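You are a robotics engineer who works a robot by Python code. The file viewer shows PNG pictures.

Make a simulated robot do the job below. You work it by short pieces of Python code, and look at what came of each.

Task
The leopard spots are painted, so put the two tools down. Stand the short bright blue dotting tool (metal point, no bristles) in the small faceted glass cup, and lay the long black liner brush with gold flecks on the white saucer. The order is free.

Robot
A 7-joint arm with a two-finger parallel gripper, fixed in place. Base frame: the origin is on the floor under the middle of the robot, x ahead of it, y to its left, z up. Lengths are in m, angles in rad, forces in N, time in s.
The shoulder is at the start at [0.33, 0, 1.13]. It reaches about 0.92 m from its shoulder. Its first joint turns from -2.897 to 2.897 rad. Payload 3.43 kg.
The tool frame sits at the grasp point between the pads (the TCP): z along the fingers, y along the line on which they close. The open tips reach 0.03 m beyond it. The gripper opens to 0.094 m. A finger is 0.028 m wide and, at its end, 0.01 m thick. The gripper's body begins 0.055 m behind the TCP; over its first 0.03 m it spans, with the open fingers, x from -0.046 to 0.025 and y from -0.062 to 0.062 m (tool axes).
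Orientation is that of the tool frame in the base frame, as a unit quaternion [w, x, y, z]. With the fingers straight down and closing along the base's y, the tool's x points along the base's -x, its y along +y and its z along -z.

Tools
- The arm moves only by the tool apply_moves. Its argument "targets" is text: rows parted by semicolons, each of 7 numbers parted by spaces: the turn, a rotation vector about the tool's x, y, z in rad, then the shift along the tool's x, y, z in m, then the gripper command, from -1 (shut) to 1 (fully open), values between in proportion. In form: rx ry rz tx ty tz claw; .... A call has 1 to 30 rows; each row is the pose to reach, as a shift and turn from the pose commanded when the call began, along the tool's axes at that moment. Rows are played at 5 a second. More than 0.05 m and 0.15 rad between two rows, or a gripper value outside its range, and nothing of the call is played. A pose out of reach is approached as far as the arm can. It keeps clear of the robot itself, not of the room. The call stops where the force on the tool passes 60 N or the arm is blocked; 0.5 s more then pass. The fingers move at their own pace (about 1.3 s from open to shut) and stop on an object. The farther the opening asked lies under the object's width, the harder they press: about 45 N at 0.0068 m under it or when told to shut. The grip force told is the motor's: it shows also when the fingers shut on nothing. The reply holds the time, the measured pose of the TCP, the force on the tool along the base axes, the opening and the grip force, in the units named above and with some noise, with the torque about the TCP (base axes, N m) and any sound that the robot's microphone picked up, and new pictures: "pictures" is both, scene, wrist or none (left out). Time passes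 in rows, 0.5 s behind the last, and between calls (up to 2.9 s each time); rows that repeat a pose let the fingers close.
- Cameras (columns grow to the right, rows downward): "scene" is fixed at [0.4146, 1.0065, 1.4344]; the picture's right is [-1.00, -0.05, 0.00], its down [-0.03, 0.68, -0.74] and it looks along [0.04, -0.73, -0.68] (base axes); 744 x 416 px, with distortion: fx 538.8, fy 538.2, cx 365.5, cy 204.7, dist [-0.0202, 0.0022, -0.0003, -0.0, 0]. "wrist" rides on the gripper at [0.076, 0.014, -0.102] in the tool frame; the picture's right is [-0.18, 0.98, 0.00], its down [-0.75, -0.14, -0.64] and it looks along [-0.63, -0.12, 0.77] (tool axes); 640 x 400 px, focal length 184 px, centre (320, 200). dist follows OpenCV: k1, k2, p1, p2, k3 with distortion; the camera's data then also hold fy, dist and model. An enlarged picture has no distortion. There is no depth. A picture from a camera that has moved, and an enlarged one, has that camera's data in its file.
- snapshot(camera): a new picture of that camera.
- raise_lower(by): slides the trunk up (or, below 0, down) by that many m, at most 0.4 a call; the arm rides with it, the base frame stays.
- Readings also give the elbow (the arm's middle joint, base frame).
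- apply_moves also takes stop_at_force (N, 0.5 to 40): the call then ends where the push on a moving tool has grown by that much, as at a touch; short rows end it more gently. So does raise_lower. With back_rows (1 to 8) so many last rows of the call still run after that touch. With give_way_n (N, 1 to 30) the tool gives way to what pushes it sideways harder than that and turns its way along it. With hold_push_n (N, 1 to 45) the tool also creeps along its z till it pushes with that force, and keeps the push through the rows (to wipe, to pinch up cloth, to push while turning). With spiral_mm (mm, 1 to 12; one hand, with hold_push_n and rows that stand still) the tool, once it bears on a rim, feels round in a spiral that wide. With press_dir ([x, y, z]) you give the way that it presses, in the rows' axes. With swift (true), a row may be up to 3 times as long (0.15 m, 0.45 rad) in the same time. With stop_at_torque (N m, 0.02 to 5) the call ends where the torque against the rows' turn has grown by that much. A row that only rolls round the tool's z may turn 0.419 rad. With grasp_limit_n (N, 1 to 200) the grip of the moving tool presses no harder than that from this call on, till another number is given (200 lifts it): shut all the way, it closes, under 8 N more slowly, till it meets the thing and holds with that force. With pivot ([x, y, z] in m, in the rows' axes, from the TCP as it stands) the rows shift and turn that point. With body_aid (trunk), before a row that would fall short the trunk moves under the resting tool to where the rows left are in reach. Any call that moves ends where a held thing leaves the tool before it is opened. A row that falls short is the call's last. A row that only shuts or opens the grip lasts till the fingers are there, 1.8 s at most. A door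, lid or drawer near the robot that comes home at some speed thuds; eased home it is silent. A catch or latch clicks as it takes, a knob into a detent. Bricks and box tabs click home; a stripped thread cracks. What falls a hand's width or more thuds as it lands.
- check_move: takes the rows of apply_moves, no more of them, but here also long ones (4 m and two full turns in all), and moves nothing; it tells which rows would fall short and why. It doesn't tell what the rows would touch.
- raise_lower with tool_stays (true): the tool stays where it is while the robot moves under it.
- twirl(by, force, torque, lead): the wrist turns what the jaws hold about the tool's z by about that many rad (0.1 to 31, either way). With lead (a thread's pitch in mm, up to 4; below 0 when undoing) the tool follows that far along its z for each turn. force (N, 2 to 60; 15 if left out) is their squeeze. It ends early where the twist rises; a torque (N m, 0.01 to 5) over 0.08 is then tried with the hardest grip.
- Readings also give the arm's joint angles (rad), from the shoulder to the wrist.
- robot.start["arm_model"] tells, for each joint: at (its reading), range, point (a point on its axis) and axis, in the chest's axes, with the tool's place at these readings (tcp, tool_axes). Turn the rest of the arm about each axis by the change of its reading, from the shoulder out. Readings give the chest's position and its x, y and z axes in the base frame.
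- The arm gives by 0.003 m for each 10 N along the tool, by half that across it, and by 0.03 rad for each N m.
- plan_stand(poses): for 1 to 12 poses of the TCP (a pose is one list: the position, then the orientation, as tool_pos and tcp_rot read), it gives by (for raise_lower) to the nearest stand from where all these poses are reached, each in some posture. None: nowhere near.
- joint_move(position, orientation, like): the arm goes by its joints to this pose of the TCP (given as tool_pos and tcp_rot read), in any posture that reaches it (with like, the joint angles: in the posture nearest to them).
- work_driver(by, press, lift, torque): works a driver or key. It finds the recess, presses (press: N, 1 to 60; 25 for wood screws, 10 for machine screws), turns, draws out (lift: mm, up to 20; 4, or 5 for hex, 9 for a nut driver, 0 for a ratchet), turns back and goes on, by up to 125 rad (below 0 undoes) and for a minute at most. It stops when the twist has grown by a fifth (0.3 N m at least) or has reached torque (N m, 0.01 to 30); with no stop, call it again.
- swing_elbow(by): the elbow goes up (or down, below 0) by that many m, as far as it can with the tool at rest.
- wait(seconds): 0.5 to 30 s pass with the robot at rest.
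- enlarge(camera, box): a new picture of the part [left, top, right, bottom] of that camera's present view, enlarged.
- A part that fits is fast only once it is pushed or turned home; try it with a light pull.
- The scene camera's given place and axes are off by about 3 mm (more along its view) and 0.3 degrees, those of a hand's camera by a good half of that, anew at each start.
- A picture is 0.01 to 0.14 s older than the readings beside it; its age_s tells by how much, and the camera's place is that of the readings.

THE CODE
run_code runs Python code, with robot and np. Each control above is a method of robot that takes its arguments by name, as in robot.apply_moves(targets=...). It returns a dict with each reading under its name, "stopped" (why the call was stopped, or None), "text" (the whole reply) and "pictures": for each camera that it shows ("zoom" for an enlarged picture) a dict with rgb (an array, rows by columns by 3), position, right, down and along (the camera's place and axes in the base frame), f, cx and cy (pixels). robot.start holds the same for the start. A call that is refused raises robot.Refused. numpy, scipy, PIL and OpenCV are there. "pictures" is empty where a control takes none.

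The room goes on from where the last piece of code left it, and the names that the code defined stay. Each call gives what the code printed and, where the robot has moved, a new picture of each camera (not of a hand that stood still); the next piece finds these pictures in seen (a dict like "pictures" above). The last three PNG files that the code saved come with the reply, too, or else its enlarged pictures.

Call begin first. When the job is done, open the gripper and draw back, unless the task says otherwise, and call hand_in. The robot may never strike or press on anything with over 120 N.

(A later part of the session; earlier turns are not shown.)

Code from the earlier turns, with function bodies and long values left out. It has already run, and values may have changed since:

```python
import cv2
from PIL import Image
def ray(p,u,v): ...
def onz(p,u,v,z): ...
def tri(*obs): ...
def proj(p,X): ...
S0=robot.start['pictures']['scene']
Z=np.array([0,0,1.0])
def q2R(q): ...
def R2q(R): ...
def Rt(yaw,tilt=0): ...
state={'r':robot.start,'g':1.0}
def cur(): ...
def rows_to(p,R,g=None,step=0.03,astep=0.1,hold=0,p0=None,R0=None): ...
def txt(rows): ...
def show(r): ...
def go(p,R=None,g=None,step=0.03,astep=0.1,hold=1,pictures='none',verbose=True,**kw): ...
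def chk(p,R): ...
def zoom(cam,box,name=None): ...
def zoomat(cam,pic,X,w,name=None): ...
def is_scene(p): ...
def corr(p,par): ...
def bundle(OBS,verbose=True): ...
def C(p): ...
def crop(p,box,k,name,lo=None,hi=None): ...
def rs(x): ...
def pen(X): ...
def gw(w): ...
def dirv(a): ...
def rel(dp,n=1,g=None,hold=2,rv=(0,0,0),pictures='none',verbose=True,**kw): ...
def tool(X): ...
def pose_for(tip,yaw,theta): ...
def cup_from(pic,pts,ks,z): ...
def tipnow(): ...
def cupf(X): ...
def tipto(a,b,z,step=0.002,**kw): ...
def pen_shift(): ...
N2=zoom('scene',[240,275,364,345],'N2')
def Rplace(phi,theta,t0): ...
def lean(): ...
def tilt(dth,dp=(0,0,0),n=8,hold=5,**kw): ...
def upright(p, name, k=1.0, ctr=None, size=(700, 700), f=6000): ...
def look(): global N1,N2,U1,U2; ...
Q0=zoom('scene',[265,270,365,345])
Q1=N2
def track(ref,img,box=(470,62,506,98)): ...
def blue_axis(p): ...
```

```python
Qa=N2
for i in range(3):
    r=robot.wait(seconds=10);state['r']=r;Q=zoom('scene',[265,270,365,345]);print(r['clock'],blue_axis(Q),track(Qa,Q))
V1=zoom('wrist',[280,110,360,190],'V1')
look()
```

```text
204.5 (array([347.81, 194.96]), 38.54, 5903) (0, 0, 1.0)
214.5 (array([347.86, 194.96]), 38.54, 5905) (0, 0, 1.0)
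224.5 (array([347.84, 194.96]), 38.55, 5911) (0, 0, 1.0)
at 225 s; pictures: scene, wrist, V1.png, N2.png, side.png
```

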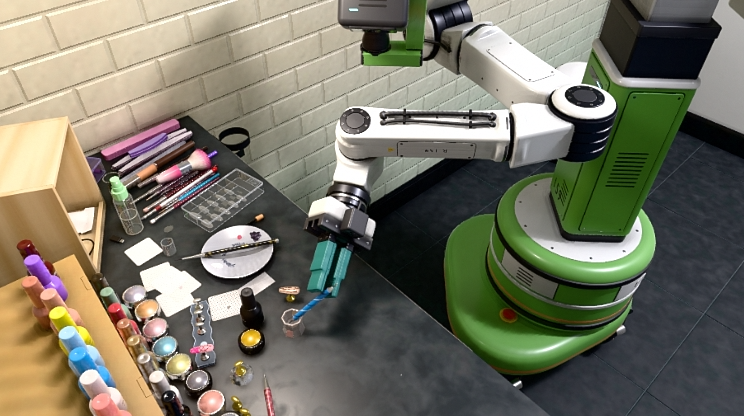

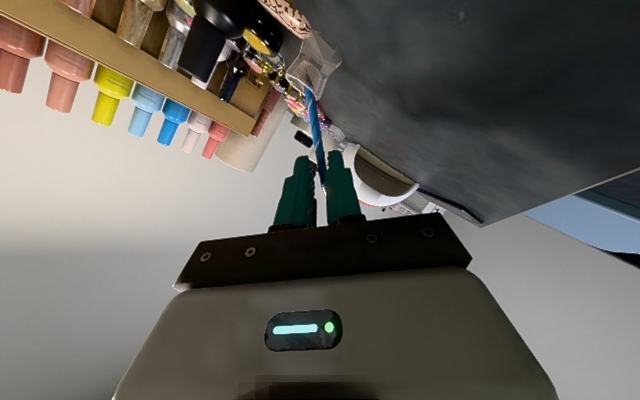

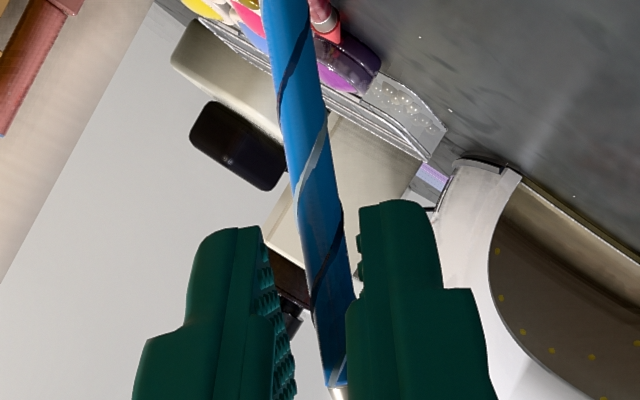

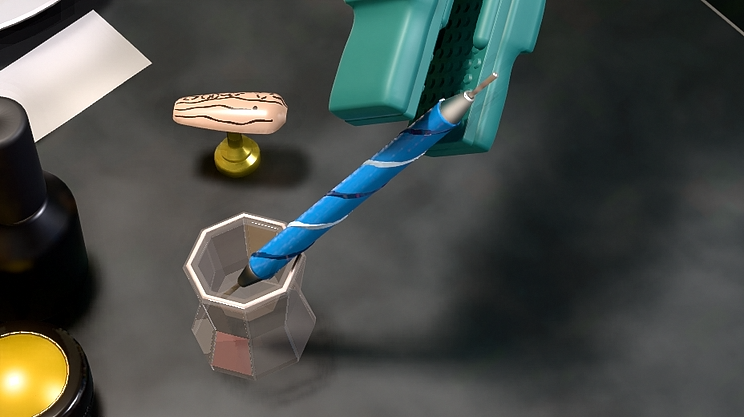

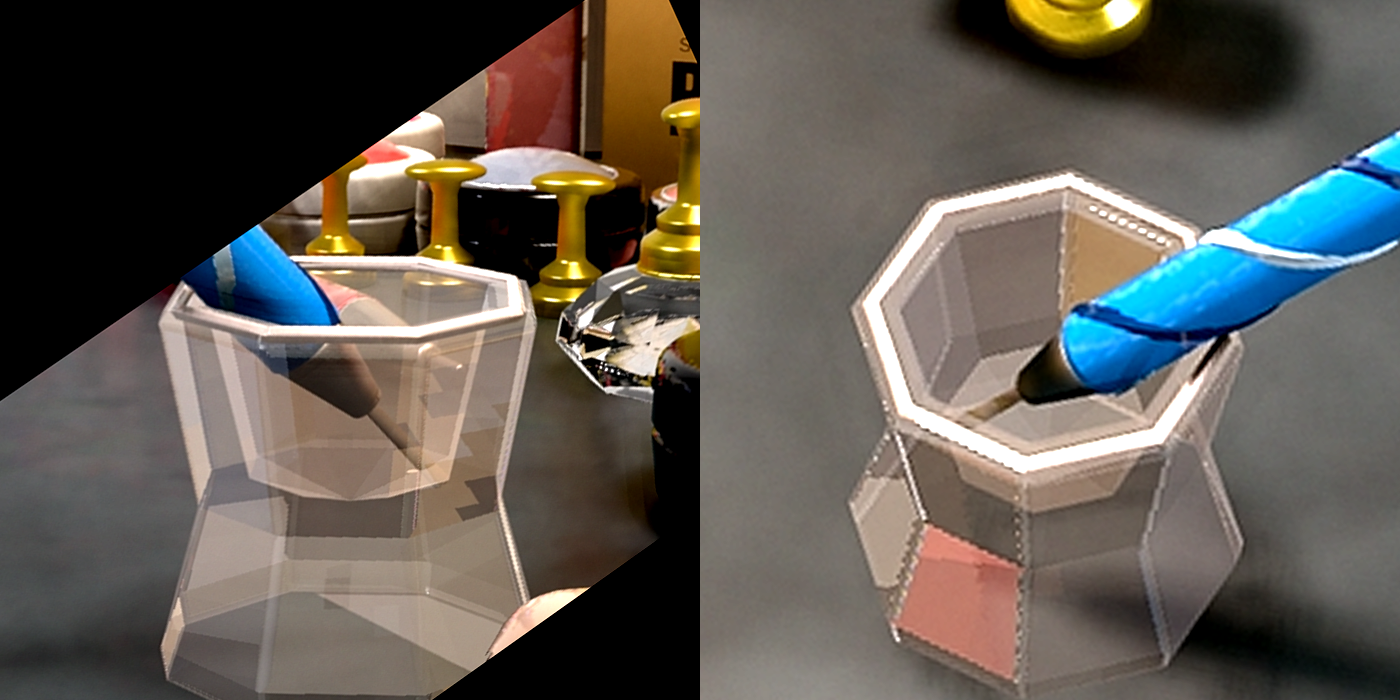

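```python
r=rel([0,0,0],1,g=gw(0.04),hold=4)
p,R=cur()
r=rel(-0.05*R[:,2],10,hold=0)
r=rel(-0.03*R[:,2]+0.08*Z,6,hold=1)
r=rel([0,0,0],1,g=1,hold=3,pictures='both')
Q=zoom('scene',[265,270,365,345],'Q');print(track(Qa,Q))
We=r['pictures']['wrist']
V2=zoomat('wrist',We,[0.52,0.535,0.80],200,'V2')
```

```text
t 226.3 pos [0.5003, 0.5025, 0.837] q [-0.538, 0.73, -0.39, -0.156] F [-0.4, 0.1, -0.3] T [0.01, -0.02, 0.02] open 0.04 ff 0.0 stopped None
   joints [-2.224, 1.562, 1.628, 2.264, -0.337, -1.401, -2.342] elbow [0.133, 0.3193, 0.987]
   mean [-0.28, 0.06, 0.04]
t 228.6 pos [0.4915, 0.4582, 0.8577] q [-0.538, 0.73, -0.391, -0.156] F [-0.1, 0.2, 0.0] T [0.0, 0.02, 0.01] open 0.04 ff 0.1 stopped None
   joints [-2.251, 1.557, 1.599, 2.414, -0.354, -1.525, -2.358] elbow [0.127, 0.3112, 0.9987]
   mean None
t 229.9 pos [0.487, 0.4381, 0.9229] q [-0.538, 0.73, -0.391, -0.156] F [-0.9, -0.5, 0.2] T [-0.01, -0.03, 0.02] open 0.04 ff 0.0 stopped None
   joints [-2.265, 1.642, 1.421, 2.464, -0.545, -1.585, -2.334] elbow [0.1227, 0.306, 1.0425]
   mean None
t 231.6 pos [0.4874, 0.4385, 0.9227] q [-0.538, 0.73, -0.391, -0.156] F [-0.5, -0.4, 1.2] T [0.0, -0.02, 0.02] open 0.0939 ff 0.1 stopped None
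   joints [-2.265, 1.641, 1.419, 2.463, -0.545, -1.585, -2.33] elbow [0.1201, 0.3084, 1.0435]
   mean [-0.09, 0.08, -0.1]
(39, 29, 0.5)
at 232 s; pictures: scene, wrist, Q.png, V2.png
```

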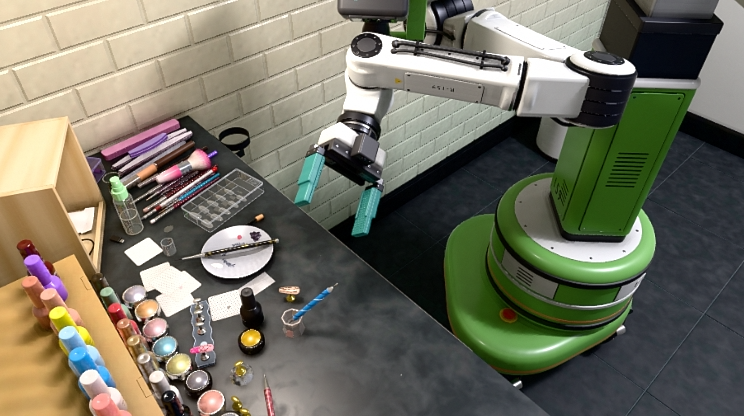

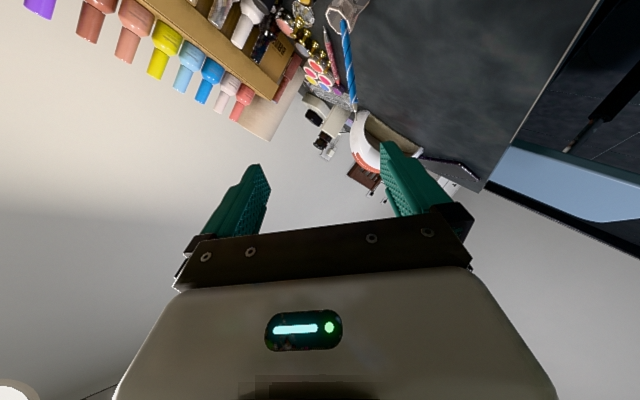

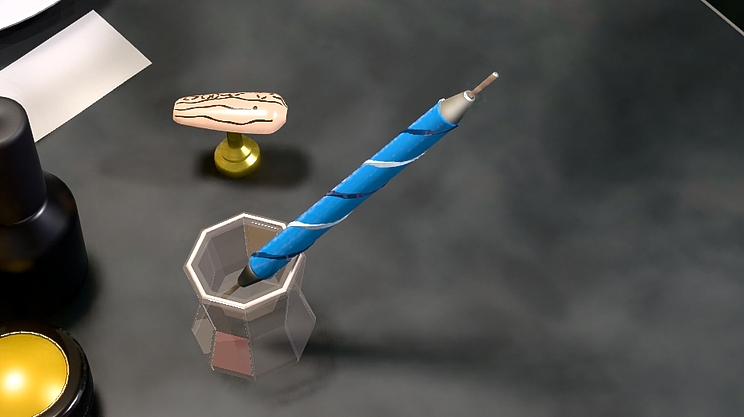

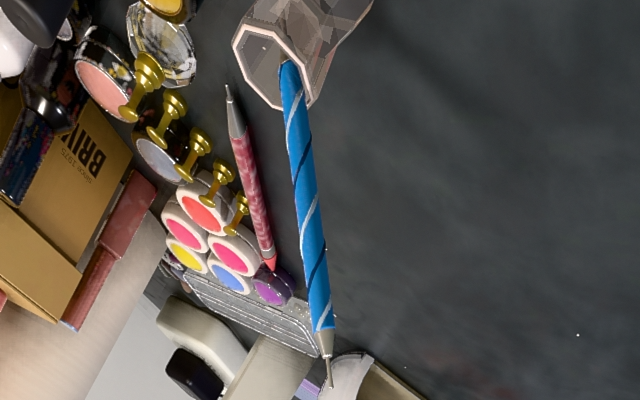

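```python
top=tri((C(Q),496,75),(C(V2),331,387))[0];col=tri((C(Q),260,267),(C(V2),288,64))[0];v=top-col;print('lean',np.degrees(np.arccos(v[2]/np.linalg.norm(v))),top)
r=rel([-0.02,0,0.07],6,hold=2)
r=robot.wait(seconds=10);state['r']=r
Q2=zoom('scene',[265,270,365,345]);print(track(Q,Q2),blue_axis(Q),blue_axis(Q2))
zoom('scene',[160,190,360,345],'final')
Se=robot.snapshot(camera='scene')['pictures']['scene']
Image.fromarray(np.hstack([cv2.resize(x['rgb'][100:416,0:450],None,fx=1.6,fy=1.6) for x in (S0,Se)])).save('cmp.png')
```

```text
lean 42.326103847678 [0.4821 0.5313 0.8522]
t 232.1 pos [0.4849, 0.439, 0.9273] q [-0.537, 0.731, -0.391, -0.156] F [-0.6, 0.8, -0.6] T [0.02, -0.02, 0.0] open 0.0939 ff 0.0 stopped None
   joints [-2.274, 1.646, 1.405, 2.463, -0.56, -1.581, -2.323] elbow [0.1164, 0.3068, 1.0442]
   mean None
(0, 0, 1.0) (array([351.3 , 191.25]), 39.28, 6271) (array([351.32, 191.21]), 39.28, 6270)
at 242 s; pictures: scene, wrist, final.png, cmp.png
```

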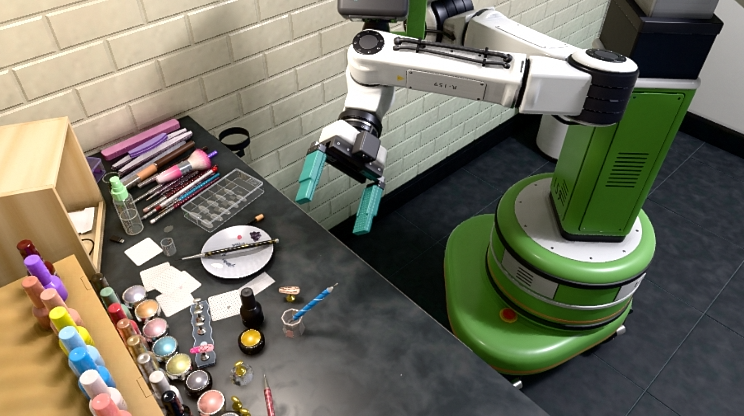

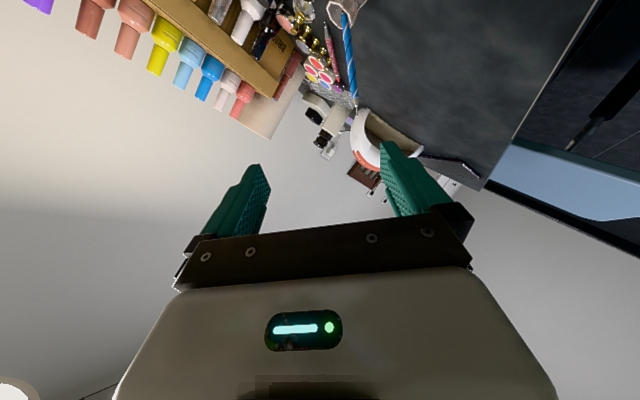

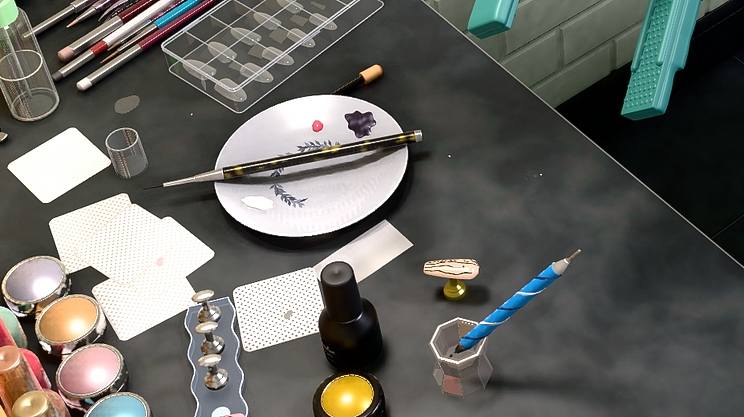

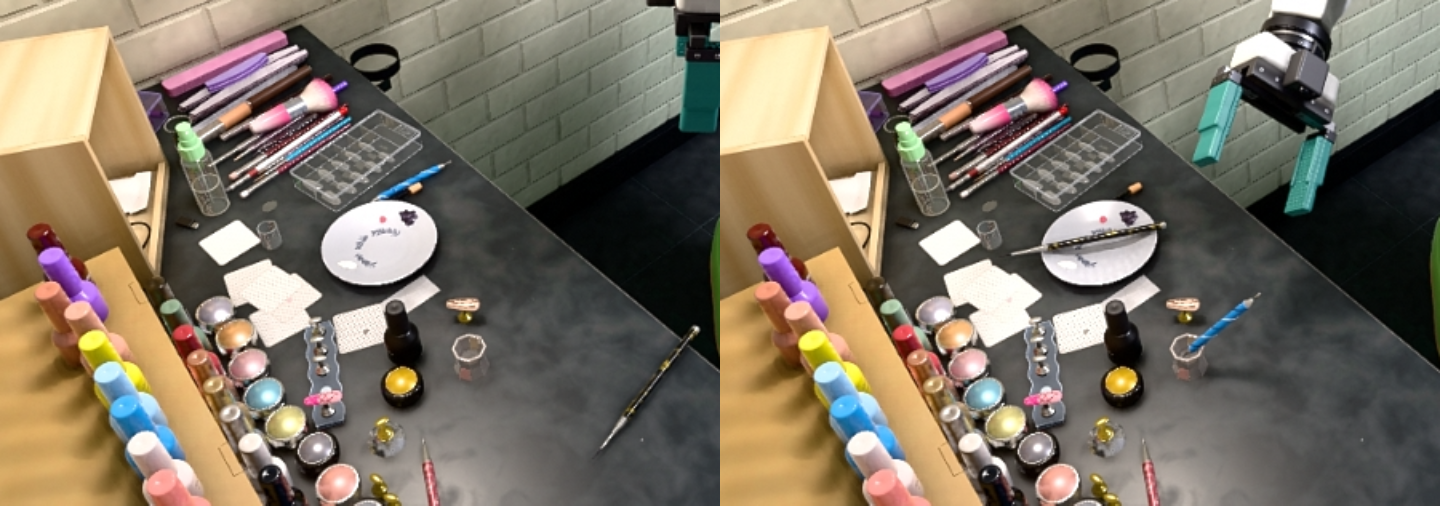

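Request:
hand_in()

```text
Handed in.
```

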